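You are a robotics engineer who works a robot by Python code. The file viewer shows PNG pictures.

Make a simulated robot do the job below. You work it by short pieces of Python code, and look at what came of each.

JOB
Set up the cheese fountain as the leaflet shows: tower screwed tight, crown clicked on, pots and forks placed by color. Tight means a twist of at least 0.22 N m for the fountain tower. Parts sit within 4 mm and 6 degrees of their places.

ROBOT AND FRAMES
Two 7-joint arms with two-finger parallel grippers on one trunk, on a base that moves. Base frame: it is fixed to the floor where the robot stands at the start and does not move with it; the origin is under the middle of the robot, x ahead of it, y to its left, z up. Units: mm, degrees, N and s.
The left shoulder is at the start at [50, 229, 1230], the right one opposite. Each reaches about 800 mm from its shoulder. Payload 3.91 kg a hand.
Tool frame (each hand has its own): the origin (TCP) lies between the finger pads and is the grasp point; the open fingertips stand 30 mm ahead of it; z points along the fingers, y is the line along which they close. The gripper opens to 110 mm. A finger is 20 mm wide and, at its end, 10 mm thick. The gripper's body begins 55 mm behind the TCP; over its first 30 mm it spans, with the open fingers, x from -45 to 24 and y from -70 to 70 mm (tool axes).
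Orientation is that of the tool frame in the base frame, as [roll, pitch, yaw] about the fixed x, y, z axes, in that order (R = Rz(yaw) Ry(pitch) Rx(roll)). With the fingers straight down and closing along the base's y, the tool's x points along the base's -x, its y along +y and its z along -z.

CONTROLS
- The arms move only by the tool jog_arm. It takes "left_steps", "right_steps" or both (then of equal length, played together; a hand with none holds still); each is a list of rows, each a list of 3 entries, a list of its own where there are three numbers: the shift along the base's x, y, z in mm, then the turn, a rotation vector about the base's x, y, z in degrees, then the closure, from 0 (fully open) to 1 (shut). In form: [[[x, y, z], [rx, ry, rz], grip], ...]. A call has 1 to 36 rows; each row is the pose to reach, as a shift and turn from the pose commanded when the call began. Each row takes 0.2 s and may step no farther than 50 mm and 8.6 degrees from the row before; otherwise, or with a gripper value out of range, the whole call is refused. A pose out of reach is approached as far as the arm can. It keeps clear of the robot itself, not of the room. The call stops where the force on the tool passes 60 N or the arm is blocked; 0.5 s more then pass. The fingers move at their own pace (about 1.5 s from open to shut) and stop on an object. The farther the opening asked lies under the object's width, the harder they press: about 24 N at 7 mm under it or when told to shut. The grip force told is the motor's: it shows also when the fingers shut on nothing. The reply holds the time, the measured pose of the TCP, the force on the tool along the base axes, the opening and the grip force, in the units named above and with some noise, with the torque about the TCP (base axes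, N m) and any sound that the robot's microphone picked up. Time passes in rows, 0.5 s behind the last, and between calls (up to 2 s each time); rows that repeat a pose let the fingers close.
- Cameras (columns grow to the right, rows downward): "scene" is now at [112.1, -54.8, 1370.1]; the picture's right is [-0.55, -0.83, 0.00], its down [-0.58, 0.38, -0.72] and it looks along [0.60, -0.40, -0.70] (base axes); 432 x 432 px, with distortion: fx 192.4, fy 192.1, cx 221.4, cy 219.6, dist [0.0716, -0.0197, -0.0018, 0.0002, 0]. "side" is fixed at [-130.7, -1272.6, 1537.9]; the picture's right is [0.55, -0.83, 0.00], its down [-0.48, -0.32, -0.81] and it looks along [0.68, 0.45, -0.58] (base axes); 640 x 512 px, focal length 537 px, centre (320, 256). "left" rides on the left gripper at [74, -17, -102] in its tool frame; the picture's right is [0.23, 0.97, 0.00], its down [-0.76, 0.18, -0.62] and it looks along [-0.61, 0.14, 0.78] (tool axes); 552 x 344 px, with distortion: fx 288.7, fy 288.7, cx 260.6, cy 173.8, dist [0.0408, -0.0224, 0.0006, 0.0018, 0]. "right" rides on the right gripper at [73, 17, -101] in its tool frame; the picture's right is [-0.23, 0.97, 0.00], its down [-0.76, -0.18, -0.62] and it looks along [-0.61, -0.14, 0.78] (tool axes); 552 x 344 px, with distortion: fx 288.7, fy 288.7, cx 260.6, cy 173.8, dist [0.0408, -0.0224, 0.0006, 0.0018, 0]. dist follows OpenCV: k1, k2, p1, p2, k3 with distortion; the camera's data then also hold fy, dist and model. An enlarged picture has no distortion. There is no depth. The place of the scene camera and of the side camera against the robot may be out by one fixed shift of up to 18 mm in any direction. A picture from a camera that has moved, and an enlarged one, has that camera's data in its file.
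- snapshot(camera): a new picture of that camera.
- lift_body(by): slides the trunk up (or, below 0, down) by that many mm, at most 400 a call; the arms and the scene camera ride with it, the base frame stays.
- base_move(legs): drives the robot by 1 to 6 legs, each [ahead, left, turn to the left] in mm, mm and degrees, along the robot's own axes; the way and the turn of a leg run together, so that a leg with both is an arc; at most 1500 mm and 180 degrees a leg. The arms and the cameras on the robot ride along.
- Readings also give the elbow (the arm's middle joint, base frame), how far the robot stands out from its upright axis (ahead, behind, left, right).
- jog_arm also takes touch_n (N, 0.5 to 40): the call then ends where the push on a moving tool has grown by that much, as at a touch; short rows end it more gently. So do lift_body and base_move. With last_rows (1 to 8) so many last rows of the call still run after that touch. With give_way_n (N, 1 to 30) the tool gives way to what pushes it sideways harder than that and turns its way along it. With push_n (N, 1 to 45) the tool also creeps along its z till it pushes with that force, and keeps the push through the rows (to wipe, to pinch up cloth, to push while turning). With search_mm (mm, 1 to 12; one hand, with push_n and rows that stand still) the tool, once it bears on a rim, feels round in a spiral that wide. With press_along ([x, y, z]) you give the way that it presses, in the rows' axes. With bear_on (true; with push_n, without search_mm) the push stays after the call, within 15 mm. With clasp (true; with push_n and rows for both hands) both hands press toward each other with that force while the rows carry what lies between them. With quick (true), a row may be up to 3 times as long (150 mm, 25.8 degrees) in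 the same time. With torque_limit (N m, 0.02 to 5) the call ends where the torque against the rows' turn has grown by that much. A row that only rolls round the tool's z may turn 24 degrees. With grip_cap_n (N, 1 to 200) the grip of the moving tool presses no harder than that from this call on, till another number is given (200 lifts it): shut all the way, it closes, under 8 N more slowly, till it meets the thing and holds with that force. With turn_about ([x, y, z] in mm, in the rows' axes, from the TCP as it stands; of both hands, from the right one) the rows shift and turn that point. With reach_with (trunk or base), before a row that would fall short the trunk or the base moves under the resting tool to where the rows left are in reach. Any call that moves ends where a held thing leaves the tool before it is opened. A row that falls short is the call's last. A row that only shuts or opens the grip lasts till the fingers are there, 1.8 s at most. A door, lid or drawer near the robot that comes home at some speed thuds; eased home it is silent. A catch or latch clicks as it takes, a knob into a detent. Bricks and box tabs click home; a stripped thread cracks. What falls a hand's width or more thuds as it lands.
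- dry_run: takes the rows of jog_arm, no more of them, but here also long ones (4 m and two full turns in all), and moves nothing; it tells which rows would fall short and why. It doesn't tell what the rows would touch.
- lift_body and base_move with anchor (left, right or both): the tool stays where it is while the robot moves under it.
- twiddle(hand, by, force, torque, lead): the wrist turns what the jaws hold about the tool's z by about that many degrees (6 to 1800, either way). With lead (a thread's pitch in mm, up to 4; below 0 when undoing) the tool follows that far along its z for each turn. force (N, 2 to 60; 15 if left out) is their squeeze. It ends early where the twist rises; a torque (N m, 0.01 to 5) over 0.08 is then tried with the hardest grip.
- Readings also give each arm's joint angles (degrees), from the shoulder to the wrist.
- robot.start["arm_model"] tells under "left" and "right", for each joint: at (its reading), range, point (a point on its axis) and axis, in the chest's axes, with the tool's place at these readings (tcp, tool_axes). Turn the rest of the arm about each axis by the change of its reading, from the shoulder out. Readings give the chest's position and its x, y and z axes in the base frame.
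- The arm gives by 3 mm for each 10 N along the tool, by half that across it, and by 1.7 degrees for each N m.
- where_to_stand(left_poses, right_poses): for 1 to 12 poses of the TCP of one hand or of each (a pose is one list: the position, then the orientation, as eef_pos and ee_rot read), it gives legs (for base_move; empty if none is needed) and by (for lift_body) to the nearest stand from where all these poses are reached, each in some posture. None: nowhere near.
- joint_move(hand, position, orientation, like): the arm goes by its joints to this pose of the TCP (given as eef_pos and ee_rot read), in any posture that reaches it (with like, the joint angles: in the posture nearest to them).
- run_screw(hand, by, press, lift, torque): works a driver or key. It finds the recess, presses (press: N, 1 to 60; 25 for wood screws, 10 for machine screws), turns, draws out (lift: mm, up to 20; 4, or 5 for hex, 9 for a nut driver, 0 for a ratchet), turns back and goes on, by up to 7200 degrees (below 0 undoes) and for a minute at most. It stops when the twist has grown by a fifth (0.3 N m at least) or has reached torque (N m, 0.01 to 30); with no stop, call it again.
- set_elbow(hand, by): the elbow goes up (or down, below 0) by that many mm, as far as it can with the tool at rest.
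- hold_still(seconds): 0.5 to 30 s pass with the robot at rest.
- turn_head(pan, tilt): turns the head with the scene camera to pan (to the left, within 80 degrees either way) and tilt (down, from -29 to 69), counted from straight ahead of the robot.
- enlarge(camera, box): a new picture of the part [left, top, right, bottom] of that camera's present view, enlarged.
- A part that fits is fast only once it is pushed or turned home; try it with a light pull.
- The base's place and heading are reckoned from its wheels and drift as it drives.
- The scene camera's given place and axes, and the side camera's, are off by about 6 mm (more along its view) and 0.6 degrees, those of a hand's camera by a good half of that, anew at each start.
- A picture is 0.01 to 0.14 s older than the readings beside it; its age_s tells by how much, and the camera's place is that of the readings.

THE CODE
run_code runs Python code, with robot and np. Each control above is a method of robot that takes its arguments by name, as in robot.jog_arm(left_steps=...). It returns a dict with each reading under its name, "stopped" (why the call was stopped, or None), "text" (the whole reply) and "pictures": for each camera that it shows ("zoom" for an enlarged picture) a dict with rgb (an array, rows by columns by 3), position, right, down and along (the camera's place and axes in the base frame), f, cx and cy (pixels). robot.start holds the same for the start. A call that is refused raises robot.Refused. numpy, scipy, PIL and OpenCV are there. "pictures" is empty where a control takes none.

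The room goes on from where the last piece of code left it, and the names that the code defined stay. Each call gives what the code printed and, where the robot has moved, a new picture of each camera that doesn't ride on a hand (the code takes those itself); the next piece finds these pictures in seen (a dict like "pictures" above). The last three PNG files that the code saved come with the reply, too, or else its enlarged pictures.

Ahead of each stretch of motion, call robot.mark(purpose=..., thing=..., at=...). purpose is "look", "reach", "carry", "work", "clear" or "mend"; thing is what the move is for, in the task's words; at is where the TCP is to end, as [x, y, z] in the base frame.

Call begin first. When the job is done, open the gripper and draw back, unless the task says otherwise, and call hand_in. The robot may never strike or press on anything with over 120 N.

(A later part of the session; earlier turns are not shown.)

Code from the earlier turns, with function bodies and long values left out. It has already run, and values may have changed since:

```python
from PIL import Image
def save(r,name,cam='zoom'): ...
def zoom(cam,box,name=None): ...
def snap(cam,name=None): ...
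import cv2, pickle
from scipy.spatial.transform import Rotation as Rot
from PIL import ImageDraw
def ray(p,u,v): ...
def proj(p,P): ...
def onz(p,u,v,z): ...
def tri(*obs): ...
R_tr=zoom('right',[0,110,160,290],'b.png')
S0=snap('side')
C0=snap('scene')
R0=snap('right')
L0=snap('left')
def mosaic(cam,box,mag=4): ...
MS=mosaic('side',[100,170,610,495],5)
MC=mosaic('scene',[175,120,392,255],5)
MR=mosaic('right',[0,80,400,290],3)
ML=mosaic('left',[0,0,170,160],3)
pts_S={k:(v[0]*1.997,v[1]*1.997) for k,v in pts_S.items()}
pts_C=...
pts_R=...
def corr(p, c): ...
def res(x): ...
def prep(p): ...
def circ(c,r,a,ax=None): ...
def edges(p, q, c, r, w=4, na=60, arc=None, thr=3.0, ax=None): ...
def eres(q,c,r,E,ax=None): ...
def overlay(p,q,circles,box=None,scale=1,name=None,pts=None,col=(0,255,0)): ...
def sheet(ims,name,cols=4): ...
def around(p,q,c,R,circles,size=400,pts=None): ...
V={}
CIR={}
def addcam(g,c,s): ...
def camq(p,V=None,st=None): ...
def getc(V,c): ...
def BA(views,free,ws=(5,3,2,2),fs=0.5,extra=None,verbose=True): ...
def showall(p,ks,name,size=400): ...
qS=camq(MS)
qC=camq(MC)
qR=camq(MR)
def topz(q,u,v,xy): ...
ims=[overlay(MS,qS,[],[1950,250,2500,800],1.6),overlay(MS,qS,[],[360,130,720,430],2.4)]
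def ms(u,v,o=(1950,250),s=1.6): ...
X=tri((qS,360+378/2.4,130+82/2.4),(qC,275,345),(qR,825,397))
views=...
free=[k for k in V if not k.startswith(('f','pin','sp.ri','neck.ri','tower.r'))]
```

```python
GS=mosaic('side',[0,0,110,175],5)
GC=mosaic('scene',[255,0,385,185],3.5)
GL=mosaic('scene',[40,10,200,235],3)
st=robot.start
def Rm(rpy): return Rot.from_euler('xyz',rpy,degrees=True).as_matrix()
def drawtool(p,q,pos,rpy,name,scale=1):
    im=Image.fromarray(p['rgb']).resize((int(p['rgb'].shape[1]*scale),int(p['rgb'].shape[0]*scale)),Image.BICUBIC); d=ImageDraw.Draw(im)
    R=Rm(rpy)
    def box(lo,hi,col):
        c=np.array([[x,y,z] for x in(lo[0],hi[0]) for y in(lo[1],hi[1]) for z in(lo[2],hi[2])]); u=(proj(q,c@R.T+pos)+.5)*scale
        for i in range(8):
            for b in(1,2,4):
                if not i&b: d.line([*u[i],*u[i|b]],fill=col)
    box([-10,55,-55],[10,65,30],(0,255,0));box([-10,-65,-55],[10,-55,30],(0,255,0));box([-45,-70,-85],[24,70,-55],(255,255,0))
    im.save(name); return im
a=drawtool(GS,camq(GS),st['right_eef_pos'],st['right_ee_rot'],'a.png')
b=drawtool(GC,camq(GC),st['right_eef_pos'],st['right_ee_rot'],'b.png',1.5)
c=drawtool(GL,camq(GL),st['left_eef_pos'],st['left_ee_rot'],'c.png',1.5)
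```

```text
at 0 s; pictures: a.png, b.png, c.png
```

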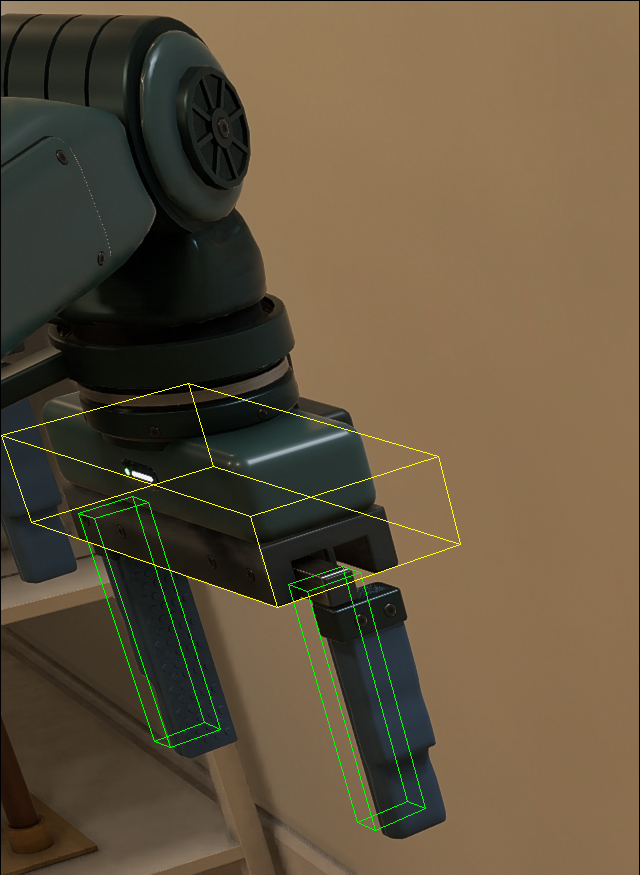

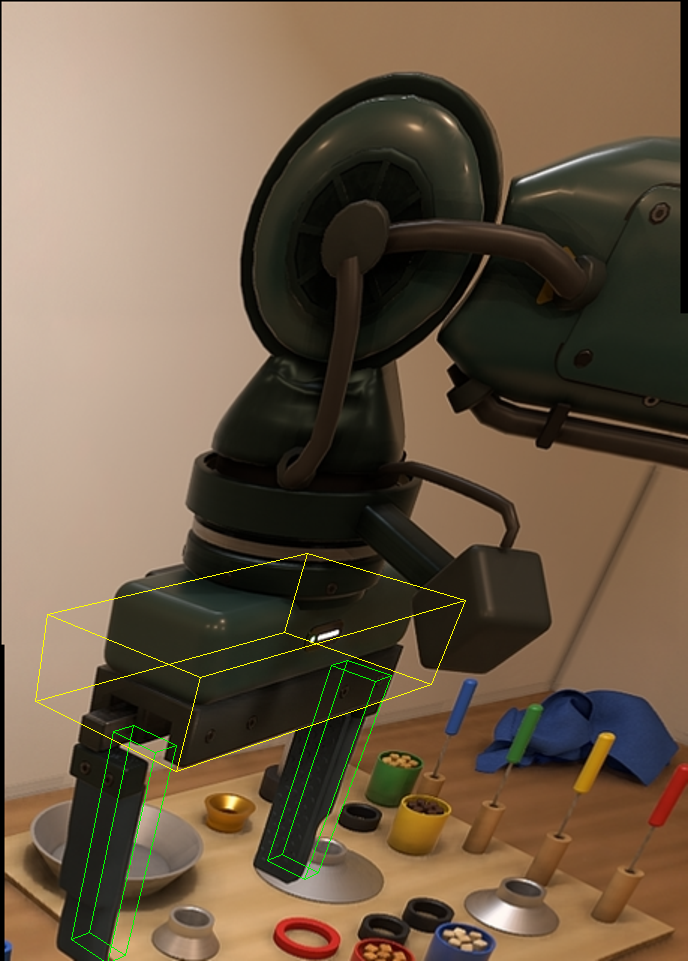

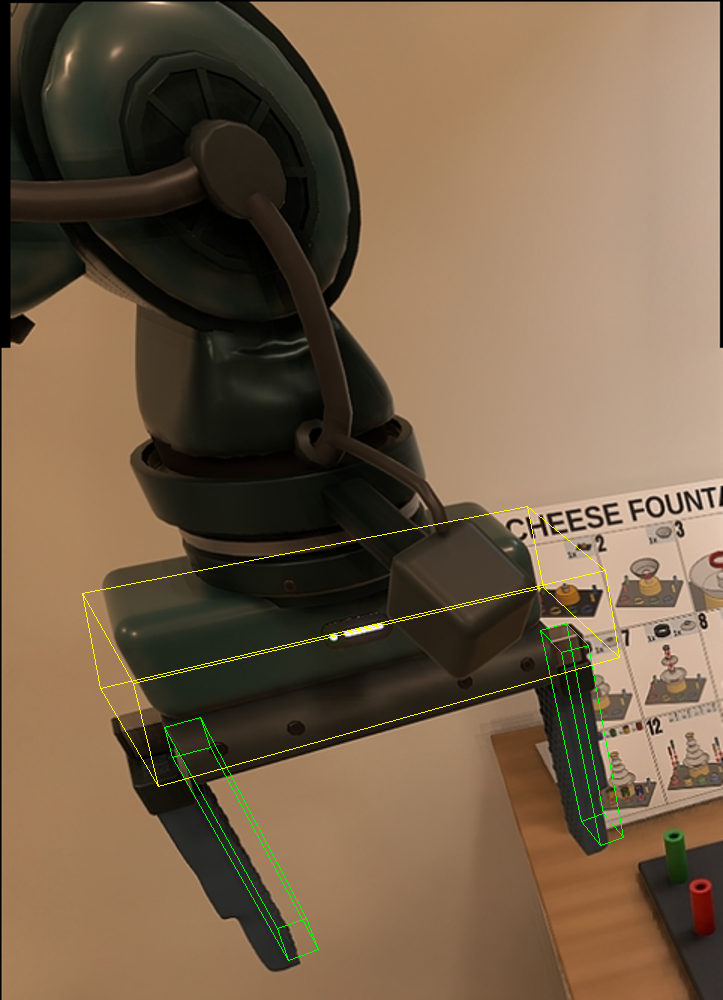

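```python
B=mosaic('side',[0,230,330,512],3); qB=camq(B)
im=Image.fromarray(B['rgb']); d=ImageDraw.Draw(im)
for z,col in((0,(0,255,0)),(300,(255,255,0))):
    for r in(150,295):
        for x,y in proj(qB,circ([0,0,z],r,np.linspace(0,6.283,72))): d.ellipse([x-1.5,y-1.5,x+1.5,y+1.5],fill=col)
im.save('a.png')
for z in(0,100,200,300,500,700,900): print(z,onz(camq(S0),8,420,z),onz(camq(S0),3,462,z))
print('leg foot',onz(camq(S0),150,433,0), 'edge',onz(camq(S0),81,233,792.5),onz(camq(S0),410,511,792.5))
```

```text
Traceback (most recent call last):
  File "code19", line 8, in <module>
    for z in(0,100,200,300,500,700,900): print(z,onz(camq(S0),8,420,z),onz(camq(S0),3,462,z))
                                                     ~~~~^^^^
  File "code14", line 23, in camq
    V=V or globals()['V']; g=p['cam']; q=corr(p,[V[f'{g}.{i}'] for i in range(6)]); q['f']=p['f']*(1+V[g+'.6']/100)
                             ~^^^^^^^
KeyError: 'cam'
at 0 s; pictures: a.png
```

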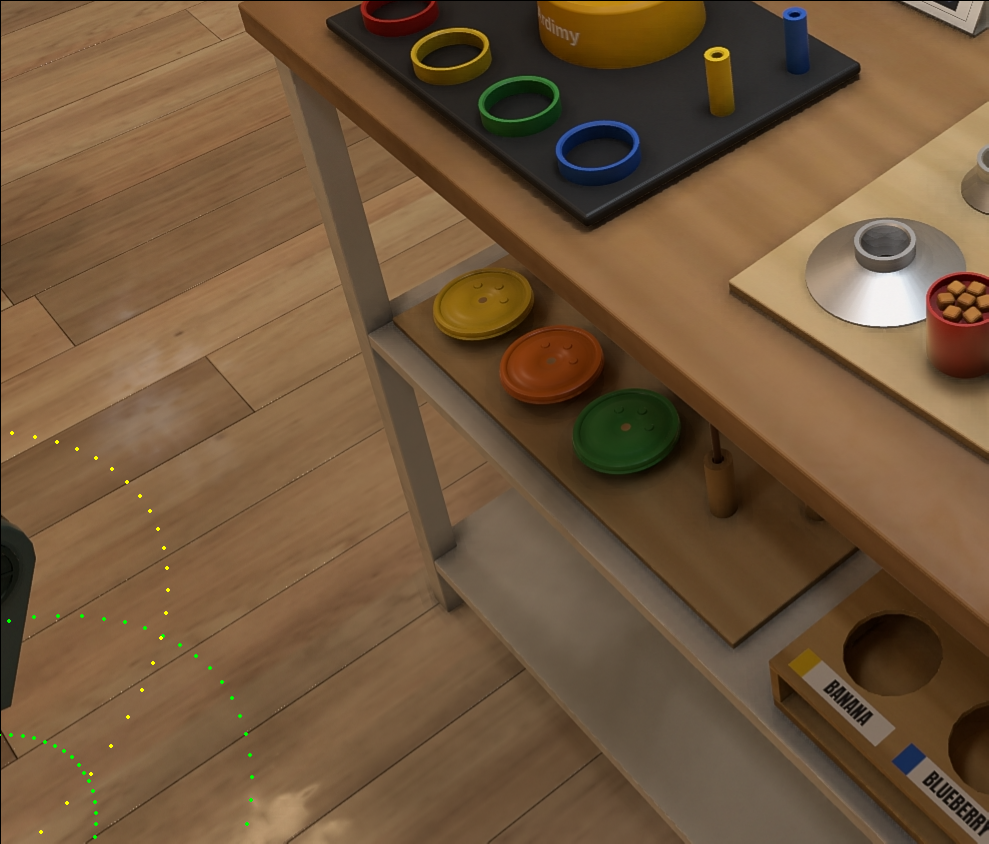

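```python
def fixp(p,cam):
    p=dict(p); p['cam']=cam; p['cx']-=0.5; p['cy']-=0.5; return p
S0=fixp(S0,'side');C0=fixp(C0,'scene');R0=fixp(R0,'right');L0=fixp(L0,'left')
qs,qc=camq(S0),camq(C0)
print('leg foot',tri((qB,452,612),(qc,200,334)))
for z in(0,100,200,300,500,700,900): print(z,onz(qs,8,420,z),onz(qs,3,462,z))
e1=onz(qB,240,5,792.5);e2=onz(qB,988,622,792.5); print(e1,e2,np.degrees(np.arctan2(*(e1-e2)[[0,1]])))
print('shelf',tri((qB,370,338),(qc,195,299)))
zoom('scene',[160,240,360,400],'a.png')
zoom('side',[0,380,80,500],'b.png')
```

```text
leg foot (array([ 504.3, -162.6,  -35.1]), [0.9, 0.9])
0 [254.4 261.2   0. ] [154.4 120.7   0. ]
100 [229.5 160.  100. ] [136.1  28.6 100. ]
200 [204.7  58.7 200. ] [117.8 -63.4 200. ]
300 [179.8 -42.5 300. ] [  99.5 -155.4  300. ]
500 [ 130. -245.  500.] [  62.8 -339.4  500. ]
700 [  80.3 -447.4  700. ] [  26.2 -523.4  700. ]
900 [  30.5 -649.9  900. ] [ -10.4 -707.4  900. ]
[ 482.4 -144.5  792.5] [ 325.5 -998.1  792.5] 10.411281096405652
shelf (array([ 506.3, -174.9,  416.4]), [13.0, 13.0])
at 0 s; pictures: a.png, b.png
```

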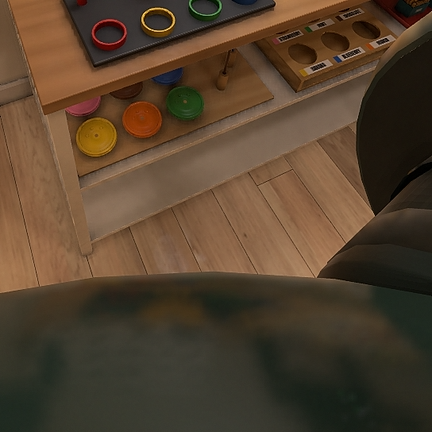

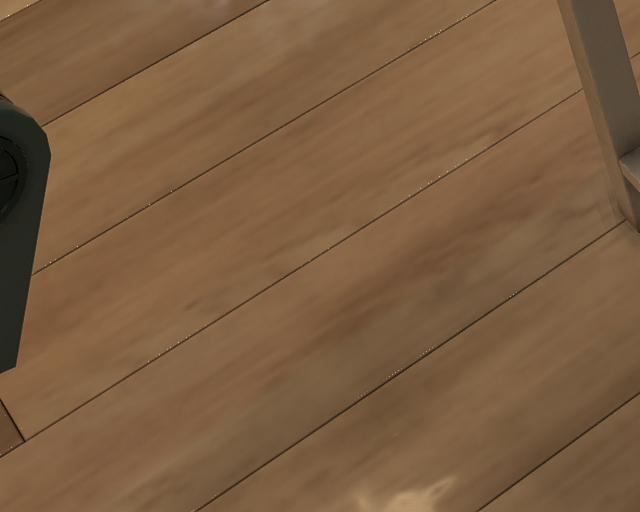

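```python
AM=robot.start['arm_model']
def rotm(a,t):
    a=np.asarray(a,float); a=a/np.linalg.norm(a); K=np.array([[0,-a[2],a[1]],[a[2],0,-a[0]],[-a[1],a[0],0]]); t=np.radians(t)
    return np.eye(3)+np.sin(t)*K+(1-np.cos(t))*K@K
def fk(q,hand='right'):
    m=AM[hand]; R=np.eye(3); t=np.zeros(3); pts=[];axs=[]
    for i in range(7):
        p=np.array(m['point'][i]); a=np.array(m['axis'][i]); pts.append(R@p+t); axs.append(R@a)
        Ri=rotm(a,q[i]-m['at'][i]); t=t+R@(p-Ri@p); R=R@Ri
    return R@np.array(m['tcp'])+t, R@np.array(m['tool_axes']).T, np.array(pts), np.array(axs)
def ik(p,R,q0,hand='right',it=80,marg=3):
    q=np.array(q0,float); rg=np.array(AM[hand]['range']); lo,hi=rg[:,0]+marg,rg[:,1]-marg
    for _ in range(it):
        t,Rc,pts,axs=fk(q,hand); e=np.r_[p-t,200*Rot.from_matrix(R@Rc.T).as_rotvec()]
        if np.linalg.norm(e)<0.2: break
        J=np.vstack([np.cross(axs,t-pts).T,200*axs.T])
        for _ in range(2):
            dq=J.T@np.linalg.solve(J@J.T+150*np.eye(6),e); bad=((q<=lo)&(dq<0))|((q>=hi)&(dq>0))
            if not bad.any(): break
            J[:,bad]=0
        dq=np.degrees(dq); dq*=min(1,15/max(np.abs(dq).max(),1e-9)); q=np.clip(q+dq,lo,hi)
    return q,np.linalg.norm(e)
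q0=np.array(AM['right']['at'])
for e in(2,10,20,30,45,60,90,144):
    q=q0.copy();q[3]=e; t,R,pts,_=fk(q); print(e,np.linalg.norm(pts[5]-pts[1]).round(1))
t,R,pts,axs=fk(np.zeros(7)); print(t,R,pts,axs,sep='\n')
N=np.array([np.cos(np.radians(-10.3)),np.sin(np.radians(-10.3))]); Lv=np.array([-N[1],N[0]])
def nl(xy): return np.array([np.array(xy)[:2]@N,np.array(xy)[:2]@Lv])
def xy(n_,l_): return n_*N+l_*Lv
def O(k): return np.array([V[k+'.x'],V[k+'.y']])
print('edge',nl(e1),nl(e2))
qS=camq(MS)
for zf in(815,820,825): 
    X=onz(qS,*ms(546,810),zf); print(zf,X,topz(qS,*ms(712,307),X[:2]))
print(tri((qS,*ms(546,812)),(camq(fixp(R_tr,'right')),46,305)))
```

```text
2 610.6
10 611.2
20 607.7
30 599.6
45 578.9
60 548.3
90 459.7
144 226.7
[  50.1 -229.2 -800. ]
[[-1.  0.  0.]
 [ 0.  1. -0.]
 [-0. -0. -1.]]
[[  50.  -164.6    0. ]
 [  50.  -229.     0. ]
 [  50.  -229.   -93. ]
 [  70.1 -229.1 -310. ]
 [  50.  -229.  -406. ]
 [  50.1 -229.1 -610. ]
 [  50.1 -229.1 -665. ]]
[[ 0. -1.  0.]
 [-1.  0. -0.]
 [ 0. -0. -1.]
 [-0. -1.  0.]
 [ 0. -0. -1.]
 [-0. -1.  0.]
 [ 0. -0. -1.]]
edge [500.4 -55.9] [ 498.8 -923.9]
815 [  784.6 -1232.2   815. ] [  784.5 -1230.6   965.7]
820 [  778.2 -1232.5   820. ] [  778.1 -1231.    969.6]
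825 [  771.8 -1232.9   825. ] [  771.7 -1231.4   973.5]
(array([  779.9, -1231.9,   808.1]), [7.9, 7.9])
at 0 s; pictures: none, as the robot has not moved
```

```python
for i in range(3):
    r=robot.snapshot(camera='right'); print({k:v for k,v in r.items() if k!='pictures'}, r['pictures']['right']['position'])
r=robot.dry_run(right_steps=[[[100,0,0],[0,0,-60],0.5],[[500,0,0],[0,0,-90],0.5]]); print(r)
def pose6(p,R): return [*map(float,p),*map(float,Rot.from_matrix(R).as_euler('xyz',degrees=True))]
def grasp(psi,th):
    # psi: heading of the fingers' lean (base frame), th: lean from straight down; camera on the upper side
    a=np.array([np.cos(np.radians(psi)),np.sin(np.radians(psi)),0]); t=np.radians(th)
    z=a*np.sin(t)+np.array([0,0,-1])*np.cos(t); x=a*np.cos(t)+np.array([0,0,1])*np.sin(t)
    return np.stack([x,np.cross(z,x),z],1)
print(robot.where_to_stand(right_poses=[pose6([784,-1145,975],grasp(-10,0)),pose6([634,-440,1250],grasp(-10,0))]))
```

```text
{'stopped': None, 'text': 'taken', 'taken': ''} [ 275.9 -382.  1247.6]
{'stopped': None, 'text': 'taken', 'taken': ''} [ 275.9 -382.  1247.6]
{'stopped': None, 'text': 'taken', 'taken': ''} [ 275.9 -382.  1247.6]
{'stopped': None, 'text': 'right hand would fall short: row 2 (row 2: joint 1, 2 at its end (1 is at the shoulder); short by 246.0 mm and 19.0 degrees; no clear posture reaches the last pose from here; it does with the base 300.0 mm ahead and 0.0 to the left; with reach_with the robot looks for a place from which the rows are in reach)', 'right hand would fall short': 'row 2 (row 2: joint 1, 2 at its end (1 is at the shoulder); short by 246.0 mm and 19.0 degrees; no clear posture reaches the last pose from here; it does with the base 300.0 mm ahead and 0.0 to the left; with reach_with the robot looks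 for a place from which the rows are in reach)', 'pictures': {}}
{'stopped': None, 'text': 'legs: None\nby: None', 'legs': None, 'by': None, 'pictures': {}}
at 0 s; pictures: scene, side
```

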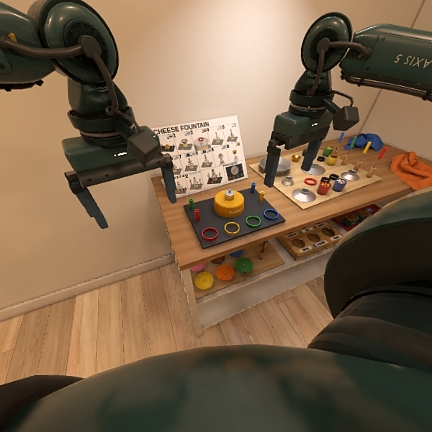

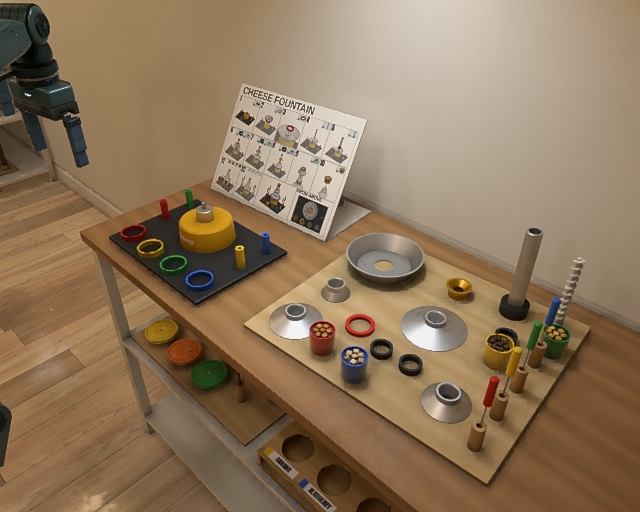

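```python
from scipy.spatial.transform import Slerp
last=dict(robot.start)
CMD={h:(np.array(last[h+'_eef_pos'],float),Rm(last[h+'_ee_rot'])) for h in('left','right')}
GR={'left':0.,'right':0.}
LOG=[]
def meas(h='right',r=None):
    r=r or last; return np.array(r[h+'_eef_pos'],float),Rm(r[h+'_ee_rot'])
def ang(A,B): return np.degrees(np.linalg.norm(Rot.from_matrix(A@B.T).as_rotvec()))
def g_of(w): return float(np.clip(1-w/110,0,1))
def path(start,wps,v=42,w=7.5,blend=40,ramp=2.5):
    # wps: list of (p,R,grip); smooth path with rounded corners and eased ends
    P=[np.array(start[0],float)]+[np.array(x[0],float) for x in wps]; Rs=[start[1]]+[x[1] for x in wps]; G=[start[2]]+[x[2] for x in wps]
    L=[max(np.linalg.norm(P[i+1]-P[i]),ang(Rs[i+1],Rs[i])*v/w,1e-3) for i in range(len(wps))]
    S=np.r_[0,np.cumsum(L)]; sl=Slerp(S,Rot.from_matrix(Rs))
    def lin(s): return np.array([np.interp(s,S,[p[k] for p in P]) for k in range(3)]),sl(np.clip(s,0,S[-1])).as_matrix()
    bl=blend if np.ndim(blend) else [blend]*len(wps)
    def at(s):
        for i in range(1,len(S)-1):
            b=min(bl[i-1],L[i-1]/2,L[i]/2)
            if abs(s-S[i])<b:
                t=(s-S[i]+b)/(2*b); pa,Ra=lin(S[i]-b*(1-t)); pb,Rb=lin(S[i]+b*t)
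                return pa*(1-t)+pb*t,Slerp([0,1],Rot.from_matrix([Ra,Rb]))(t).as_matrix()
        return lin(s)
    n=int(np.ceil(S[-1]/v+ramp)); n=max(n,2); rp=min(ramp,n/2)
    tt=np.linspace(0,n,400); vel=np.minimum(1,np.minimum(tt,n-tt)/rp); cs=np.r_[0,np.cumsum((vel[1:]+vel[:-1])/2)]; cs*=S[-1]/cs[-1]
    return [(*at(s),float(np.interp(s,S,G))) for s in np.interp(np.arange(1,n+1),tt,cs)]
def rows_of(h,poses):
    p0,R0=CMD[h]; out=[]; prev=np.zeros(3)
    for p,R,g in poses:
        rv=Rot.from_matrix(R@R0.T).as_rotvec(); a=np.linalg.norm(rv)
        if a>1e-6:
            alt=rv*(a-2*np.pi)/a
            if np.linalg.norm(alt-prev)<np.linalg.norm(rv-prev): rv=alt
        prev=rv; out.append([[float(x) for x in p-p0],[float(x) for x in np.degrees(rv)],float(g)])
    return out
def here(h='right'): return (*CMD[h],GR[h])
def report(r,h='right'):
    global last
    if h+'_eef_pos' in r: last=r
    LOG.append({k:v for k,v in r.items() if k!='pictures'})
    known=('stopped','text','pictures','time','trunk travel left (down, up)','robot x, y, heading','stands out','chest position','chest axes','head pan, tilt')
    ex={k:v for k,v in r.items() if k not in known and not k.startswith(('left_','right_'))}
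    print('t',r.get('time'),'stop:',r['stopped'],'|',*[f"{k}={np.array(r[h+'_'+k]).tolist()}" for k in('eef_pos','ee_rot','wrist_force','ft_torque','width','grip_force','joint angles','elbow')],'chest z',r['chest position'][2],ex or '')
def play(poses,h='right',**kw):
    for i in range(0,len(poses),36):
        part=poses[i:i+36]; r=robot.jog_arm(**{h+'_steps':rows_of(h,part)},**kw); report(r,h)
        p,R=meas(h); GR[h]=part[-1][2]
        if r['stopped'] or any(k in kw for k in('push_n','give_way_n')) or np.linalg.norm(p-part[-1][0])>3 or ang(R,part[-1][1])>1.5:
            print('  off by',p-part[-1][0],round(ang(R,part[-1][1]),2)); CMD[h]=(p,R); break
        CMD[h]=part[-1][:2]
    return r
def dry(poses,h='right'):
    if len(poses)>36: poses=[poses[i] for i in np.linspace(0,len(poses)-1,36).round().astype(int)]
    t=robot.dry_run(**{h+'_steps':rows_of(h,poses)})['text']; print(len(poses),'rows:',t); return t
Rl=[Rot.from_euler('z',a,degrees=True).as_matrix()@CMD['left'][1] for a in(0,100)]
PL=path(here('left'),[([400,190,1020],Rl[1],0),([280,380,830],grasp(15,25),0)],blend=300)
dry(PL,'left')
q=np.array(AM['left']['at'])
for p,R,g in PL[::3]+PL[-1:]:
    q,e=ik(p-[0,0,1230],R,q,'left'); print(p,q,round(e,1))
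```

```text
29 rows: left hand would fall short: row 28 (row 28: joint 5 at its end (1 is at the shoulder); short by 6.0 mm and 2.0 degrees; another posture of the arm reaches the last pose; with reach_with the robot looks for a place from which the rows are in reach)
[ 408.8  -76.1 1151.3] [113.9   1.1 -97.9  82.8 -65.3  86.2 -99.3] 0.0
[ 407.1  -24.8 1126. ] [ 114.4   10.1 -102.5   93.7  -66.2   81.2  -80.4] 0.0
[ 405.1   35.6 1096.2] [ 115.4   20.  -108.7  103.7  -68.5   76.   -60. ] 0.0
[ 402.    95.3 1065.8] [ 116.3   29.5 -115.6  111.5  -72.4   71.1  -40.9] 0.0
[ 393.4  151.3 1032.4] [ 117.    39.2 -123.2  118.5  -79.2   65.6  -21.4] 0.0
[379.  203.5 995.9] [ 117.1   49.6 -131.3  124.9  -90.3   60.2   -0.8] 0.0
[358.7 251.9 956.2] [ 115.4   61.1 -138.9  130.2 -106.6   56.2   21.2] 0.0
[332.8 296.5 913.5] [ 109.6   73.9 -144.   133.4 -127.5   53.8   43.6] 0.0
[305.2 340.1 869.9] [  97.7   83.9 -143.9  132.5 -148.8   50.2   67.8] 0.0
[281.8 377.1 832.9] [ -41.8   77.8   -7.7  128.4 -161.    51.1   75.9] 0.2
[280. 380. 830.] [ -44.2   73.8   -4.   128.  -161.    51.9   73.1] 0.1
at 0 s; pictures: scene, side
```

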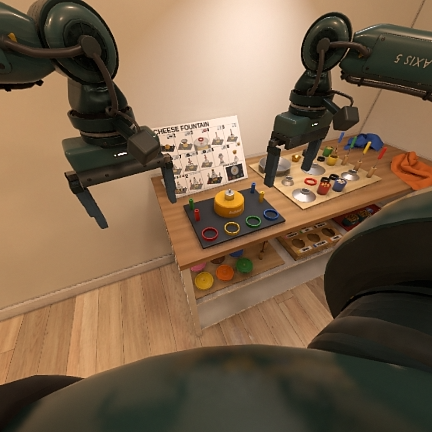

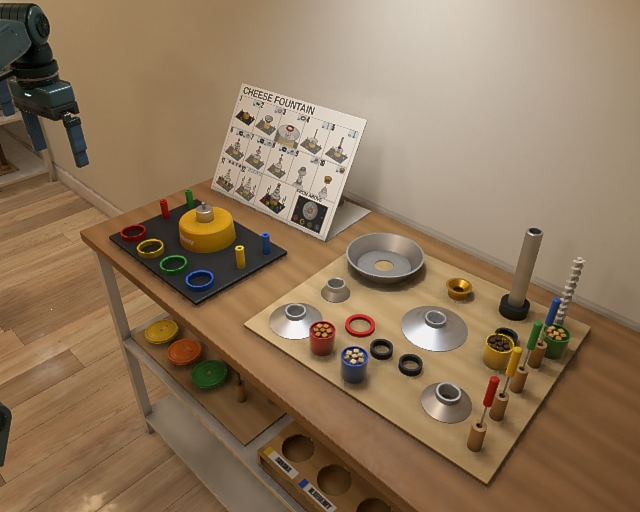

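```python
Rl=Rot.from_euler('z',90,degrees=True).as_matrix()@CMD['left'][1]
PL=path(here('left'),[([385,150,1090],Rl,0),([350,370,1020],grasp(0,8),0)],blend=300)
t=dry(PL,'left')
if 'short' not in t:
    robot.mark(purpose='clear',thing='left hand out of the way',at=[350,370,1020])
    r=play(PL,'left'); print(r['text'])
    L1=fixp(snap('left','a.png'),'left')
    im=Image.fromarray(L1['rgb']).resize((1104,688),Image.BICUBIC); d=ImageDraw.Draw(im)
    for z,col in((0,(0,255,0)),(300,(255,255,0))):
        for x,y in 2*proj(camq(L1),circ([0,0,z],295,np.linspace(0,6.283,72))): d.ellipse([x-1.5,y-1.5,x+1.5,y+1.5],fill=col)
    im.save('a.png')
```

```text
27 rows: every row is in reach
t 5.8 stop: None | eef_pos=[349.2, 372.2, 1018.7] ee_rot=[-180.0, -8.1, 0.2] wrist_force=[-0.5, -0.1, 0.2] ft_torque=[0.03, 0.02, 0.01] width=110.2 grip_force=0.2 joint angles=[116.4, 89.4, -121.7, 126.9, -97.9, 79.3, 38.4] elbow=[72.1, 536.6, 1234.1] chest z 1232.0 {"left joints allow a turn about the tool's z of": [210.0, -130.0]}
time: 5.8
left_eef_pos: [349.2, 372.2, 1018.7]
left_ee_rot: [-180.0, -8.1, 0.2]
left_wrist_force: [-0.5, -0.1, 0.2]
left_ft_torque: [0.03, 0.02, 0.01]
left_width: 110.2
left_grip_force: 0.2
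left_joint angles: [116.4, 89.4, -121.7, 126.9, -97.9, 79.3, 38.4]
left_elbow: [72.1, 536.6, 1234.1]
right_eef_pos: [347.6, -398.8, 1148.4]
right_ee_rot: [179.9, 0.1, 180.0]
right_wrist_force: [-0.1, 0.5, 0.9]
right_ft_torque: [0.0, 0.0, -0.01]
right_width: 109.8
right_grip_force: 0.0
right_joint angles: [-11.4, 101.2, 25.1, 115.5, -74.2, 97.1, -149.9]
right_elbow: [78.5, -530.6, 1295.8]
left joints allow a turn about the tool's z of: [210.0, -130.0]
trunk travel left (down, up): [-450.0, 53.0]
robot x, y, heading: [1.1, -0.9, -0.0]
stands out: [433.0, 295.0, 601.0, 598.0]
chest position: [0.1, -1.3, 1232.0]
chest axes: [[1.0, 0.0, 0.0], [0.0, 1.0, 0.0], [0.0, 0.0, 1.0]]
head pan, tilt: [-33.5, 44.1]
at 6 s; pictures: scene, side, a.png
```

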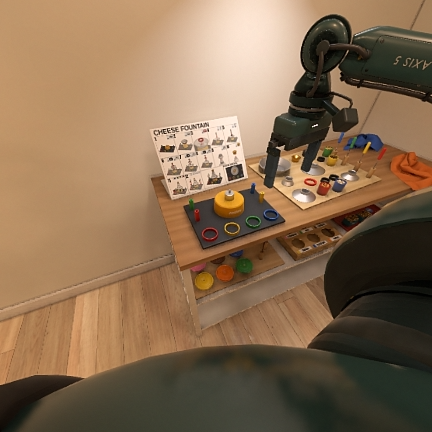

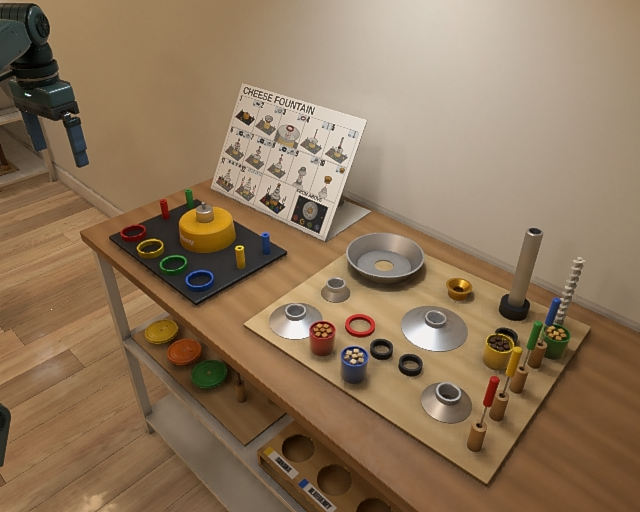

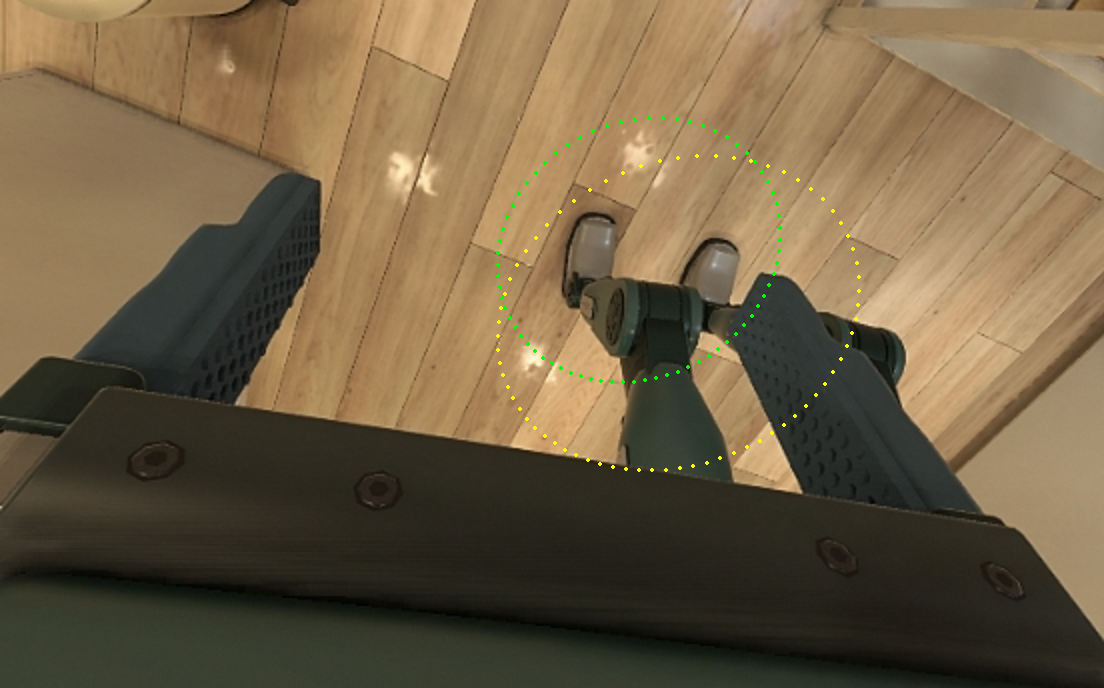

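```python
np.set_printoptions(precision=2,suppress=True,linewidth=160)
def camaxes(p): 
    A=np.stack([p['right'],p['down'],p['along']],1); U,_,Vt=np.linalg.svd(A); return U@Vt
for p,r,h in((L0,robot.start,'left'),(L1,last,'left'),(R0,robot.start,'right')):
    t,R=meas(h,r); print(R.T@(p['position']-t),Rot.from_matrix(R.T@camaxes(p)).as_euler('xyz',degrees=True))
print(seen['scene']['position'],C0['position'])
R1=snap('right'); print(R1['position'],R1['along'])
a=cv2.cvtColor(np.array(R1['rgb']),cv2.COLOR_RGB2GRAY).astype(np.float32)[60:190,170:370]; b=cv2.cvtColor(np.array(R0['rgb']),cv2.COLOR_RGB2GRAY).astype(np.float32)[60:190,170:370]
print(cv2.phaseCorrelate(a,b))
for r in(robot.start,last):
  for h in('left','right'):
    t,R,_,_=fk(r[h+'_joint angles'],h); print(h,t+[0,0,1230]-r[h+'_eef_pos'],ang(R,Rm(r[h+'_ee_rot'])))
qL=camq(L1)
print('toes',onz(qL,597/2,215/2,20),onz(qL,718/2,240/2,20))
```

```text
[  72.5  -17.2 -100.1] [-38.48  -0.1   76.88]
[  74.11  -16.89 -102.99] [-38.74  -0.06  76.94]
[ 71.53  16.97 -99.3 ] [-38.47  -0.18 103.22]
[ 112.   -54.8 1372.2] [ 112.1  -54.8 1370.1]
[ 275.9 -382.1 1247.6] [ 0.61 -0.14 -0.78]
((0.05269889701496311, 0.5172436234460633), 0.9856066285592539)
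left [ 0.2   0.24 -1.05] 0.11177610047743101
right [ 0.33 -0.46 -0.18] 0.1708980128294101
left [-0.71  0.15 -1.28] 0.13357267183167543
right [ 0.67 -0.63 -1.92] 0.11106297707366594
toes [ 94.93 121.67  20.  ] [  97.79 -134.17   20.  ]
at 6 s; pictures: none, as the robot has not moved
```

```python
for u,v in((1104,290),(945,465),(40,72),(290,165),(0,78),(830,30),(1100,230),(120,15)):
    X=onz(qL,u/2,v/2,0); print((u,v),X,nl(X))
X=onz(qS,*ms(546,810),817); V['auger.x'],V['auger.y']=X[:2]
for k in 'hub bowl seal auger tower big mid small cap crown sp1 sp2 sp3 pR pY pG pB fR fY fG fB rR rY rG rB hR hY hG hB'.split(): print(k,nl(O(k)).round(0),end='; ')
print()
TH=-10.3
def G(k,z,psi,th,g=20,xo=0):
    # tool pose that has the point of k at height z at tool coordinates (xo,0,g); psi is counted from the table's normal
    R=grasp(psi+TH,th); c=O(k) if isinstance(k,str) else k
    return np.array([c[0],c[1],z])-R@[xo,0,g],R
def to_robot(p,R,stn):
    nc,lc,h,zs=stn; Rz=rotm([0,0,1],-(h+TH)); return Rz@(p-np.r_[xy(nc,lc),zs]),Rz@R
def bowlpose(c,zb,psi):
    a=np.array([np.cos(np.radians(psi+TH)),np.sin(np.radians(psi+TH)),0]); t=np.radians(35)
    z=a*np.sin(t)-np.array([0,0,1])*np.cos(t); x=np.cross([0,0,1],a); R=np.stack([x,np.cross(z,x),z],1)
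    return np.r_[c,zb+38.3]-85*a-z*5,R
seq=[('bowl',bowlpose(O('bowl'),797.7,10)),('bowl>',bowlpose(O('hub'),855,50)),('seal',G('seal',803,30,0,26)),('seal>',G('hub',866,50,0,26)),('auger',G('auger',890,-45,60,10)),('auger>',G('hub',975,40,60,10)),('tower',G('tower',970,-25,25,0)),('tower>',G('hub',1240,50,25,0)),('tw',G('hub',1045,50,0,0)),('big',G('big',820,-25,50)),('big>',G('hub',1100,50,50)),('big>>',G('hub',917,50,50)),('sp3',G('sp3',806,-70,45)),('crown',G('crown',820,-15,10)),('crown>',G('hub',1075,50,10)),('pG',G('pG',835,-85,50)),('rG',G('rG',840,15,50)),('pR',G('pR',835,0,30)),('rR',G('rR',840,45,30)),('fB',G('fB',925,-35,15,0)),('fR',G('fR',925,-40,15,0))]
for stn in((175,-658,52,1130),(175,-640,45,1130)):
    print(stn); q=np.array(last['right_joint angles'])
    for k,(p,R) in seq:
        pr,Rr=to_robot(p,R,stn); t0,R0_,_,_=fk(q); sl=Slerp([0,1],Rot.from_matrix([R0_,Rr]))
        for s_ in np.linspace(0.1,1,10): q,e=ik(t0+(pr-t0)*s_,sl(s_).as_matrix(),q,it=30)
        W=pr-190*Rr[:,2]; print(f'{k:7s}',pr.round(0),'wrist dist',round(np.linalg.norm(W-[50,-229,0])),q.round(0),round(e,1))
```

```text
(1104, 290) [  165.34 -1019.4      0.  ] [ 344.95 -973.41]
(945, 465) [-362.75 -978.31    0.  ] [ -181.98 -1027.4 ]
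(40, 72) [ 118.14 1127.03    0.  ] [ -85.28 1129.99]
(290, 165) [ 54.13 712.58   0.  ] [-74.16 710.78]
(0, 78) [  93.22 1194.22    0.  ] [-121.81 1191.64]
(830, 30) [ 486.83 -178.16    0.  ] [510.84 -88.24]
(1100, 230) [ 281.28 -909.36    0.  ] [ 439.34 -844.41]
(120, 15) [237.87 987.34   0.  ] [  57.5  1013.97]
hub [ 702. -320.]; bowl [ 911. -702.]; seal [ 723. -793.]; auger [  990. -1073.]; tower [ 976. -986.]; big [ 823. -898.]; mid [ 648. -688.]; small [  684. -1019.]; cap [ 767. -686.]; crown [ 945. -875.]; sp1 [ 700. -865.]; sp2 [ 705. -928.]; sp3 [  889. -1016.]; pR [ 630. -779.]; pY [  827. -1030.]; pG [  926. -1089.]; pB [ 622. -865.]; fR [  647. -1100.]; fY [  723. -1095.]; fG [  800. -1092.]; fB [  875. -1087.]; rR [ 580. -184.]; rY [ 573. -273.]; rG [ 574. -369.]; rB [ 581. -458.]; hR [ 681. -168.]; hY [ 683. -472.]; hG [ 757. -167.]; hB [ 759. -472.]; 
(175, -658, 52, 1130)
bowl    [ 353. -548. -290.] wrist dist 358 [ -13.   31.   34.  116. -158.   86.  -65.] 0.0
bowl>   [ 503. -204. -233.] wrist dist 354 [  28.   26.  -25.  117. -161.   98.  -56.] 0.0
seal    [ 231. -515. -301.] wrist dist 356 [ -27.   40.   45.  116. -129.  112.    9.] 0.2
seal>   [ 591. -208. -238.] wrist dist 544 [  63.   19.  -43.   62. -132.  107.   27.] 0.1
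auger   [ 176. -889. -235.] wrist dist 536 [   4.  102.  -61.   65. -136.   39.  120.] 0.0
auger>  [ 583. -206. -150.] wrist dist 380 [ -63.  144.   46.  112. -147.   62.  113.] 6.7
tower   [ 235. -833. -160.] wrist dist 552 [ -30.   75.   59.   58. -129.   84.   30.] 0.1
tower>  [ 591. -208.  110.] wrist dist 541 [-53. 144.  81.  71. -81.  88.  41.] 36.2
tw      [ 591. -208.  -85.] wrist dist 552 [-63. 144.  65.  77. -68.  79.  37.] 41.8
big     [ 206. -644. -297.] wrist dist 347 [ -63.   57.   49.  119. -161.   66.   99.] 20.5
big>    [ 576. -207.  -17.] wrist dist 395 [ -54.  135.   63.  107. -113.   61.   72.] 0.1
big>>   [ 576. -207. -200.] wrist dist 389 [ -63.  144.   39.  109. -144.   46.  107.] 3.6
sp3     [ 165. -771. -310.] wrist dist 499 [ -41.   65.   34.   78. -152.   86.  103.] 0.0
crown   [ 302. -737. -290.] wrist dist 544 [ -25.   80.   19.   62. -101.   72.   37.] 0.1
crown>  [ 588. -207.  -35.] wrist dist 527 [-63. 144.  74.  77. -76.  83.  41.] 21.8
pG      [ 133. -847. -282.] wrist dist 575 [ -15.   82.   -7.   47. -132.   77.  108.] 0.1
rG      [ 461. -127. -277.] wrist dist 384 [ -63.  144.   42.  129. -133.   65.  137.] 109.2
pR      [ 179. -425. -278.] wrist dist 180 [ -63.   38.   45.  141. -142.   77.   61.] 55.7
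rR      [ 613.  -26. -273.] wrist dist 527 [  56.    2.  -53.   69. -160.   86.   54.] 0.1
fB      [  93. -816. -205.] wrist dist 540 [ -45.   61.   81.   64. -131.   93.   27.] 0.0
fR      [ -58. -644. -205.] wrist dist 381 [ -52.   22.   99.  110. -128.  109.   29.] 0.0
(175, -640, 45, 1130)
bowl    [ 405. -514. -290.] wrist dist 371 [ -10.   43.   21.  113. -153.   81.  -56.] 0.0
bowl>   [ 512. -154. -233.] wrist dist 367 [  31.   21.  -30.  114. -161.   97.  -58.] 0.0
seal    [ 279. -495. -301.] wrist dist 369 [ -18.   44.   34.  113. -129.  112.    9.] 0.0
seal>   [ 599. -147. -238.] wrist dist 557 [  66.   11.  -45.   56. -133.  105.   24.] 0.1
auger   [ 270. -873. -235.] wrist dist 546 [  -2.   93.  -34.   61. -143.   47.  104.] 0.1
auger>  [ 591. -146. -150.] wrist dist 393 [ -63.  144.   49.  112. -148.   54.  109.] 32.6
tower   [ 322. -811. -160.] wrist dist 563 [ -27.   89.   32.   54. -108.   72.   35.] 0.0
tower>  [ 599. -147.  110.] wrist dist 553 [-60. 144.  92.  76. -86.  86.  41.] 61.1
tw      [ 599. -147.  -85.] wrist dist 565 [-63. 144.  67.  83. -69.  73.  37.] 72.5
big     [ 271. -627. -297.] wrist dist 358 [ -63.   62.   42.  117. -161.   70.   92.] 112.0
big>    [ 584. -148.  -17.] wrist dist 409 [ -53.  143.   62.  104. -110.   55.   72.] 0.1
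big>>   [ 584. -148. -200.] wrist dist 403 [ -63.  144.   43.  109. -143.   39.  101.] 31.2
sp3     [ 245. -758. -310.] wrist dist 510 [ -48.   92.   10.   75. -125.   70.  121.] 0.1
crown   [ 377. -707. -290.] wrist dist 556 [-61. 105.  23.  57. -66.  54.  33.] 0.1
crown>  [ 596. -147.  -35.] wrist dist 541 [-63. 144.  75.  83. -76.  76.  40.] 52.0
pG      [ 223. -837. -282.] wrist dist 586 [ -63.  104.    8.   51. -101.   62.  118.] 27.1
rG      [ 461.  -82. -277.] wrist dist 391 [ -63.  144.   44.  130. -136.   61.  133.] 127.4
pR      [ 217. -413. -278.] wrist dist 191 [ -63.   53.   40.  141. -143.   76.   70.] 46.1
rR      [ 599.   36. -273.] wrist dist 537 [ -63.  144.   48.  113. -123.   30.   94.] 197.8
fB      [ 179. -811. -205.] wrist dist 548 [ -39.   69.   67.   60. -125.   90.   29.] 0.0
fR      [   8. -659. -205.] wrist dist 384 [ -50.   29.   92.  110. -127.  108.   31.] 0.0
at 6 s; pictures: none, as the robot has not moved
```

```python
zoom('left',[400,60,552,270],'a.png'); zoom('left',[0,0,200,160],'b.png')
```

```text
at 6 s; pictures: a.png, b.png
```

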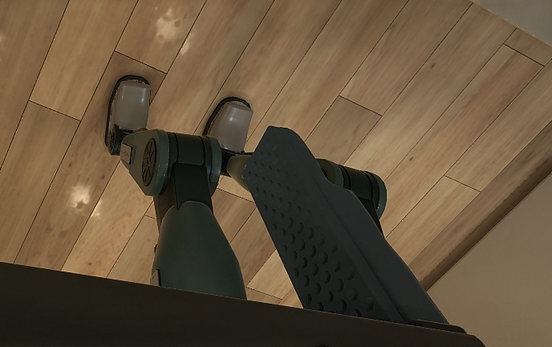

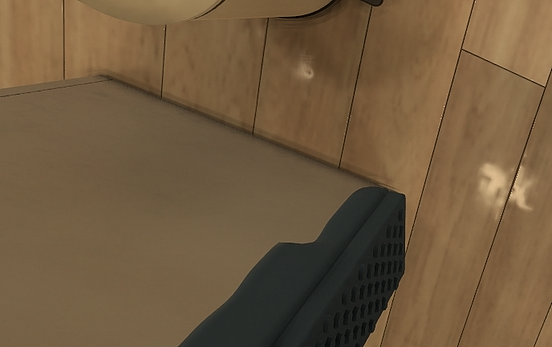

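```python
q=np.array(AM['left']['at'])
for p,R,g in PL: q,e=ik(p-[0,0,1230],R,q,'left')
print(q,fk(q,'left')[2][3]+[0,0,1230],last['left_joint angles'],last['left_elbow'])
def ikswivel(p,R,hand='right'):
    # all postures of the present family (joint 6 > 0), by the elbow's swivel angle (0 = elbow down, + = outward)
    S=np.array([50,-229.,0]); W=p-190*R[:,2]; d=np.linalg.norm(W-S); u=(W-S)/d
    a,b=np.hypot(310,20),np.hypot(300,20)
    if d>=a+b-0.5: return []
    x=(a*a-b*b+d*d)/(2*d); rr=np.sqrt(a*a-x*x); dn=np.array([0,0,-1.]); dn-=u*(dn@u); dn/=np.linalg.norm(dn); out=np.cross(dn,u); res=[]
    for sw in range(-20,131,5):
        E=S+x*u+rr*(np.cos(np.radians(sw))*dn+np.sin(np.radians(sw))*out)
        nrm=np.cross(E-S,W-E); nrm/=np.linalg.norm(nrm)   # elbow axis
        inner=np.degrees(np.arccos(np.clip((E-S)@(W-E)/a/b,-1,1))); q4=inner+np.degrees(np.arctan(20/310)+np.arctan(20/300))
        ua=rotm(nrm,-np.degrees(np.arctan(20/310)))@((E-S)/a)
        q2=np.degrees(np.arcsin(-ua[1])); q1=np.degrees(np.arctan2(ua[0],-ua[2]))
        R2=rotm([0,-1,0],q1)@rotm([-1,0,0],q2); n_=R2.T@nrm; q3=np.degrees(np.arctan2(-n_[0],-n_[1]))
        R4=R2@rotm([0,0,-1],q3)@rotm([0,-1,0],q4); z=R4.T@R[:,2]; q6=np.degrees(np.arccos(-z[2])); q5=np.degrees(np.arctan2(-z[1],z[0]))
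        R6=R4@rotm([0,0,-1],q5)@rotm([0,-1,0],q6); xx=R6.T@R[:,0]; q7=np.degrees(np.arctan2(xx[1],-xx[0]))
        qq=np.array([q1,q2,q3,q4,q5,q6,q7]); rg=np.array(AM['right']['range']); res.append((sw,qq,E,min((qq-rg[:,0]).min(),(rg[:,1]-qq).min())))
    return res
stn=(175,-658,52,1130)
for k,(p,R) in seq:
    pr,Rr=to_robot(p,R,stn); rs=[r for r in ikswivel(pr,Rr) if r[3]>4 and r[1][4]<0]
    if rs:
        r=min(rs,key=lambda r:abs(r[0]-50)); t,Rc,_,_=fk(r[1]); print(f'{k:7s}',rs[0][0],rs[-1][0],r[0],r[1].round(0),r[2].round(0),round(np.linalg.norm(t-pr),1))
    else: print(k,'none')
```

```text
[ 134.83   88.45 -140.03  126.91  -97.26   78.91   38.76] [  75.85  538.53 1234.05] [116.4, 89.4, -121.7, 126.9, -97.9, 79.3, 38.4] [72.1, 536.6, 1234.1]
bowl    35 95 50 [ -21.   41.   31.  116. -152.   81.  -54.] [ -14. -441. -218.] 0.1
bowl>   40 125 50 [  36.   37.  -38.  117. -152.   93.  -43.] [ 211. -407. -197.] 0.1
seal    55 85 55 [ -31.   43.   44.  116. -125.  108.   12.] [ -51. -450. -194.] 0.1
seal>   35 130 50 [  65.   21.  -47.   62. -128.  105.   29.] [ 322. -325. -114.] 0.1
auger   95 95 95 [ -57.   71.   46.   65. -158.   55.   88.] [ -15. -527.  -59.] 0.1
auger>  85 130 85 [  77.   45.  -85.  111. -159.   79.   84.] [ 277. -435.  -49.] 0.1
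tower   25 75 50 [ -16.   72.   54.   58. -137.   87.   27.] [  40. -529.  -78.] 0.1
tower>  65 130 65 [ 107.   25.  -60.   63. -110.  110.   34.] [ 323. -344.   93.] 0.1
tw      70 130 70 [  90.   25.  -67.   59. -102.  109.   34.] [ 339. -341.    9.] 0.1
big none
big>    30 130 50 [  67.   34.  -38.  107. -144.   99.   42.] [ 300. -390.  -90.] 0.1
big>>   55 130 55 [  44.   38.  -45.  108. -159.   77.   49.] [ 234. -409. -173.] 0.1
sp3     75 105 75 [ -33.   59.   35.   78. -159.   88.   98.] [ -17. -502. -133.] 0.1
crown   25 105 50 [   0.   61.   30.   62. -135.   91.   27.] [  68. -505. -141.] 0.1
crown>  65 130 65 [  91.   27.  -61.   68. -108.  110.   38.] [ 333. -356.   15.] 0.1
pG      80 130 80 [ -12.   71.   15.   47. -156.   84.   99.] [  49. -524.  -99.] 0.1
rG      85 130 85 [  71.   23.  -99.  110. -154.  110.  122.] [ 325. -334. -100.] 0.1
pR none
rR      45 130 50 [  59.    4.  -59.   68. -155.   85.   57.] [ 320. -236. -153.] 0.1
fB      25 65 50 [ -42.   60.   81.   63. -133.   95.   25.] [ -39. -508. -103.] 0.1
fR      45 55 50 [ -54.   21.   99.  110. -126.  107.   30.] [-179. -360. -164.] 0.1
at 6 s; pictures: none, as the robot has not moved
```

```python
RG=np.array(AM['right']['range'])
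def wrap(a): return (a+180)%360-180
def famB(p,R):
    out=[]
    for sw,q,E,_ in ikswivel(p,R):
        q=q.copy(); q[4]=wrap(q[4]+180); q[5]=-q[5]; q[6]=wrap(q[6]+180)
        out.append((sw,q,E,min((q-RG[:,0]).min(),(RG[:,1]-q).min())))
    return out
FL=np.diag([-1.,-1,1])
def flip(pr): return pr[0],pr[1]@FL
seq=[('bowl',flip(bowlpose(O('bowl'),797.7,10))),('bowl>',flip(bowlpose(O('hub'),855,50))),('seal',G('seal',803,-80,0,26)),('seal>',G('hub',866,-20,0,26)),('auger',G('auger',890,-45,60,10)),('auger>',G('hub',975,40,60,10)),('tower',G('tower',970,-35,25,0)),('tower>',G('hub',1240,35,25,0)),('tw',G('hub',1045,35,0,0)),('big',G('big',820,-35,50)),('big>',G('hub',1100,35,50)),('big>>',G('hub',917,35,50)),('sp3',G('sp3',806,-70,45)),('mid',G('mid',820,-60,37)),('sp1',G('sp1',806,-110,37)),('crown',G('crown',820,-35,12)),('crown>',G('hub',1075,30,12)),('pG',G('pG',835,-85,50)),('rG',G('rG',840,15,50)),('pR',G('pR',835,-60,30)),('rR',G('rR',840,45,30)),('fB',G('fB',925,-45,15,0)),('fR',G('fR',925,-80,15,0))]
for stn in((175,-658,52,1230),):
  print(stn)
  for k,(p,R) in seq:
    pr,Rr=to_robot(p,R,stn); rs=[r for r in famB(pr,Rr) if r[3]>4]
    if rs:
        r=min(rs,key=lambda r:abs(r[0]-45)); print(f'{k:7s}',round(np.linalg.norm(pr-190*Rr[:,2]-[50,-229,0])),rs[0][0],rs[-1][0],r[0],r[1].round(0),r[2].round(0)+[0,0,stn[3]])
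    else: print(k,'none',round(np.linalg.norm(pr-190*Rr[:,2]-[50,-229,0])))
```

```text
(175, -658, 52, 1230)
bowl    406 -20 125 45 [-19.  31.  25. 104.  18. -66. -58.] [ -17. -396.  977.]
bowl>   388 -20 125 45 [ 22.  33. -36. 109.  17. -79. -47.] [ 167. -387.  989.]
seal    399 -20 100 45 [ -24.   29.   37.  106.   38. -100.  -70.] [ -41. -392.  981.]
seal>   561 -20 130 45 [ 56.  17. -43.  54.  43. -95. -87.] [ 307. -304. 1072.]
auger   570 -20 130 45 [  -7.   49.   42.   50.  -13.  -45. -113.] [  41. -472. 1037.]
auger>  407 -5 130 45 [  31.   29.  -41.  104.   -7.  -72. -123.] [ 207. -368. 1001.]
tower   561 -5 95 45 [  -4.   63.   42.   54.   31.  -80. -145.] [  57. -511. 1101.]
tower>  501 65 130 65 [  93.   28.  -59.   78.   61. -109. -125.] [ 330. -362. 1254.]
tw      542 50 130 50 [  70.   21.  -47.   63.   55. -110. -135.] [ 331. -327. 1141.]
big     414 -20 125 45 [ -27.   22.   36.  102.  -14.  -68. -111.] [ -62. -354.  969.]
big>    393 0 130 45 [  52.   26.  -39.  107.   13. -101. -128.] [ 282. -356. 1067.]
big>>   432 -15 130 45 [  32.   27.  -44.   98.   -2.  -77. -119.] [ 214. -355.  999.]
sp3     542 -20 130 45 [ -8.  41.  36.  63.  -7. -77. -94.] [  33. -441. 1003.]
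mid     362 -20 125 85 [  27.   61.  -66.  115.   41. -109.  -15.] [ 133. -492. 1087.]
sp1     439 -20 130 80 [ -26.   56.    8.   96.   45. -109.  -18.] [  -5. -488. 1068.]
crown   568 -20 130 45 [   8.   52.   24.   51.   33.  -79. -136.] [  94. -479. 1052.]
crown>  505 55 130 55 [  73.   26.  -50.   76.   54. -110. -123.] [ 327. -350. 1157.]
pG      610 -20 130 45 [ 23.  57.  15.  14. -11. -64. -85.] [ 133. -492. 1087.]
rG      434 -20 130 45 [  31.   18.  -67.   97.  -15. -101.  -84.] [ 209. -308.  975.]
pR      295 -10 120 65 [ -33.   45.    4.  130.   17. -110.  -47.] [ -53. -450. 1038.]
rR      556 -5 130 45 [  50.    1.  -58.   57.   17.  -71. -124.] [ 296. -215. 1041.]
fB      554 5 85 45 [ -27.   54.   68.   58.   36.  -86. -148.] [ -18. -492. 1079.]
fR      404 -15 70 45 [ -41.   18.   86.  105.   32. -105. -116.] [-138. -346. 1012.]
at 6 s; pictures: none, as the robot has not moved
```

```python
Z=mosaic('left',[300,0,552,260],2.2); qZ=camq(Z)
im=Image.fromarray(Z['rgb']).resize((Z['rgb'].shape[1]*2,Z['rgb'].shape[0]*2),Image.BICUBIC); d=ImageDraw.Draw(im)
for n_ in range(-400,601,200):
    for l_ in range(-1200,201,200):
        x,y=2*proj(qZ,np.r_[xy(n_,l_),0])[0]; d.ellipse([x-2,y-2,x+2,y+2],fill=(0,255,0)); d.text((x+3,y),f'{n_},{l_}',fill=(255,255,0))
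im.save('a.png')
stn=(175,-658,52,1230)
pb,Rb=flip(bowlpose(O('bowl'),797.7,10)); pr,Rr=to_robot(pb-60*Rb[:,2]+[0,0,110],Rb,stn)
qB_=min(famB(pr,Rr),key=lambda r:abs(r[0]-55))[1]; print(pr+[0,0,1230],qB_)
qa=np.array(last['right_joint angles'])
for s_ in np.linspace(0,1,7): print(fk(qa+(qB_-qa)*s_)[0]+[0,0,1230])
```

```text
[ 327.77 -525.26  999.24] [-28.05  46.64  39.52 127.24  35.06 -88.7  -47.31]
[ 348.27 -399.43 1146.48]
[ 394.09 -296.02 1165.81]
[ 437.94 -273.49 1246.56]
[ 473.17 -351.95 1297.28]
[ 476.74 -470.51 1252.91]
[ 427.99 -542.18 1127.92]
[ 327.87 -525.4   999.34]
at 6 s; pictures: a.png
```

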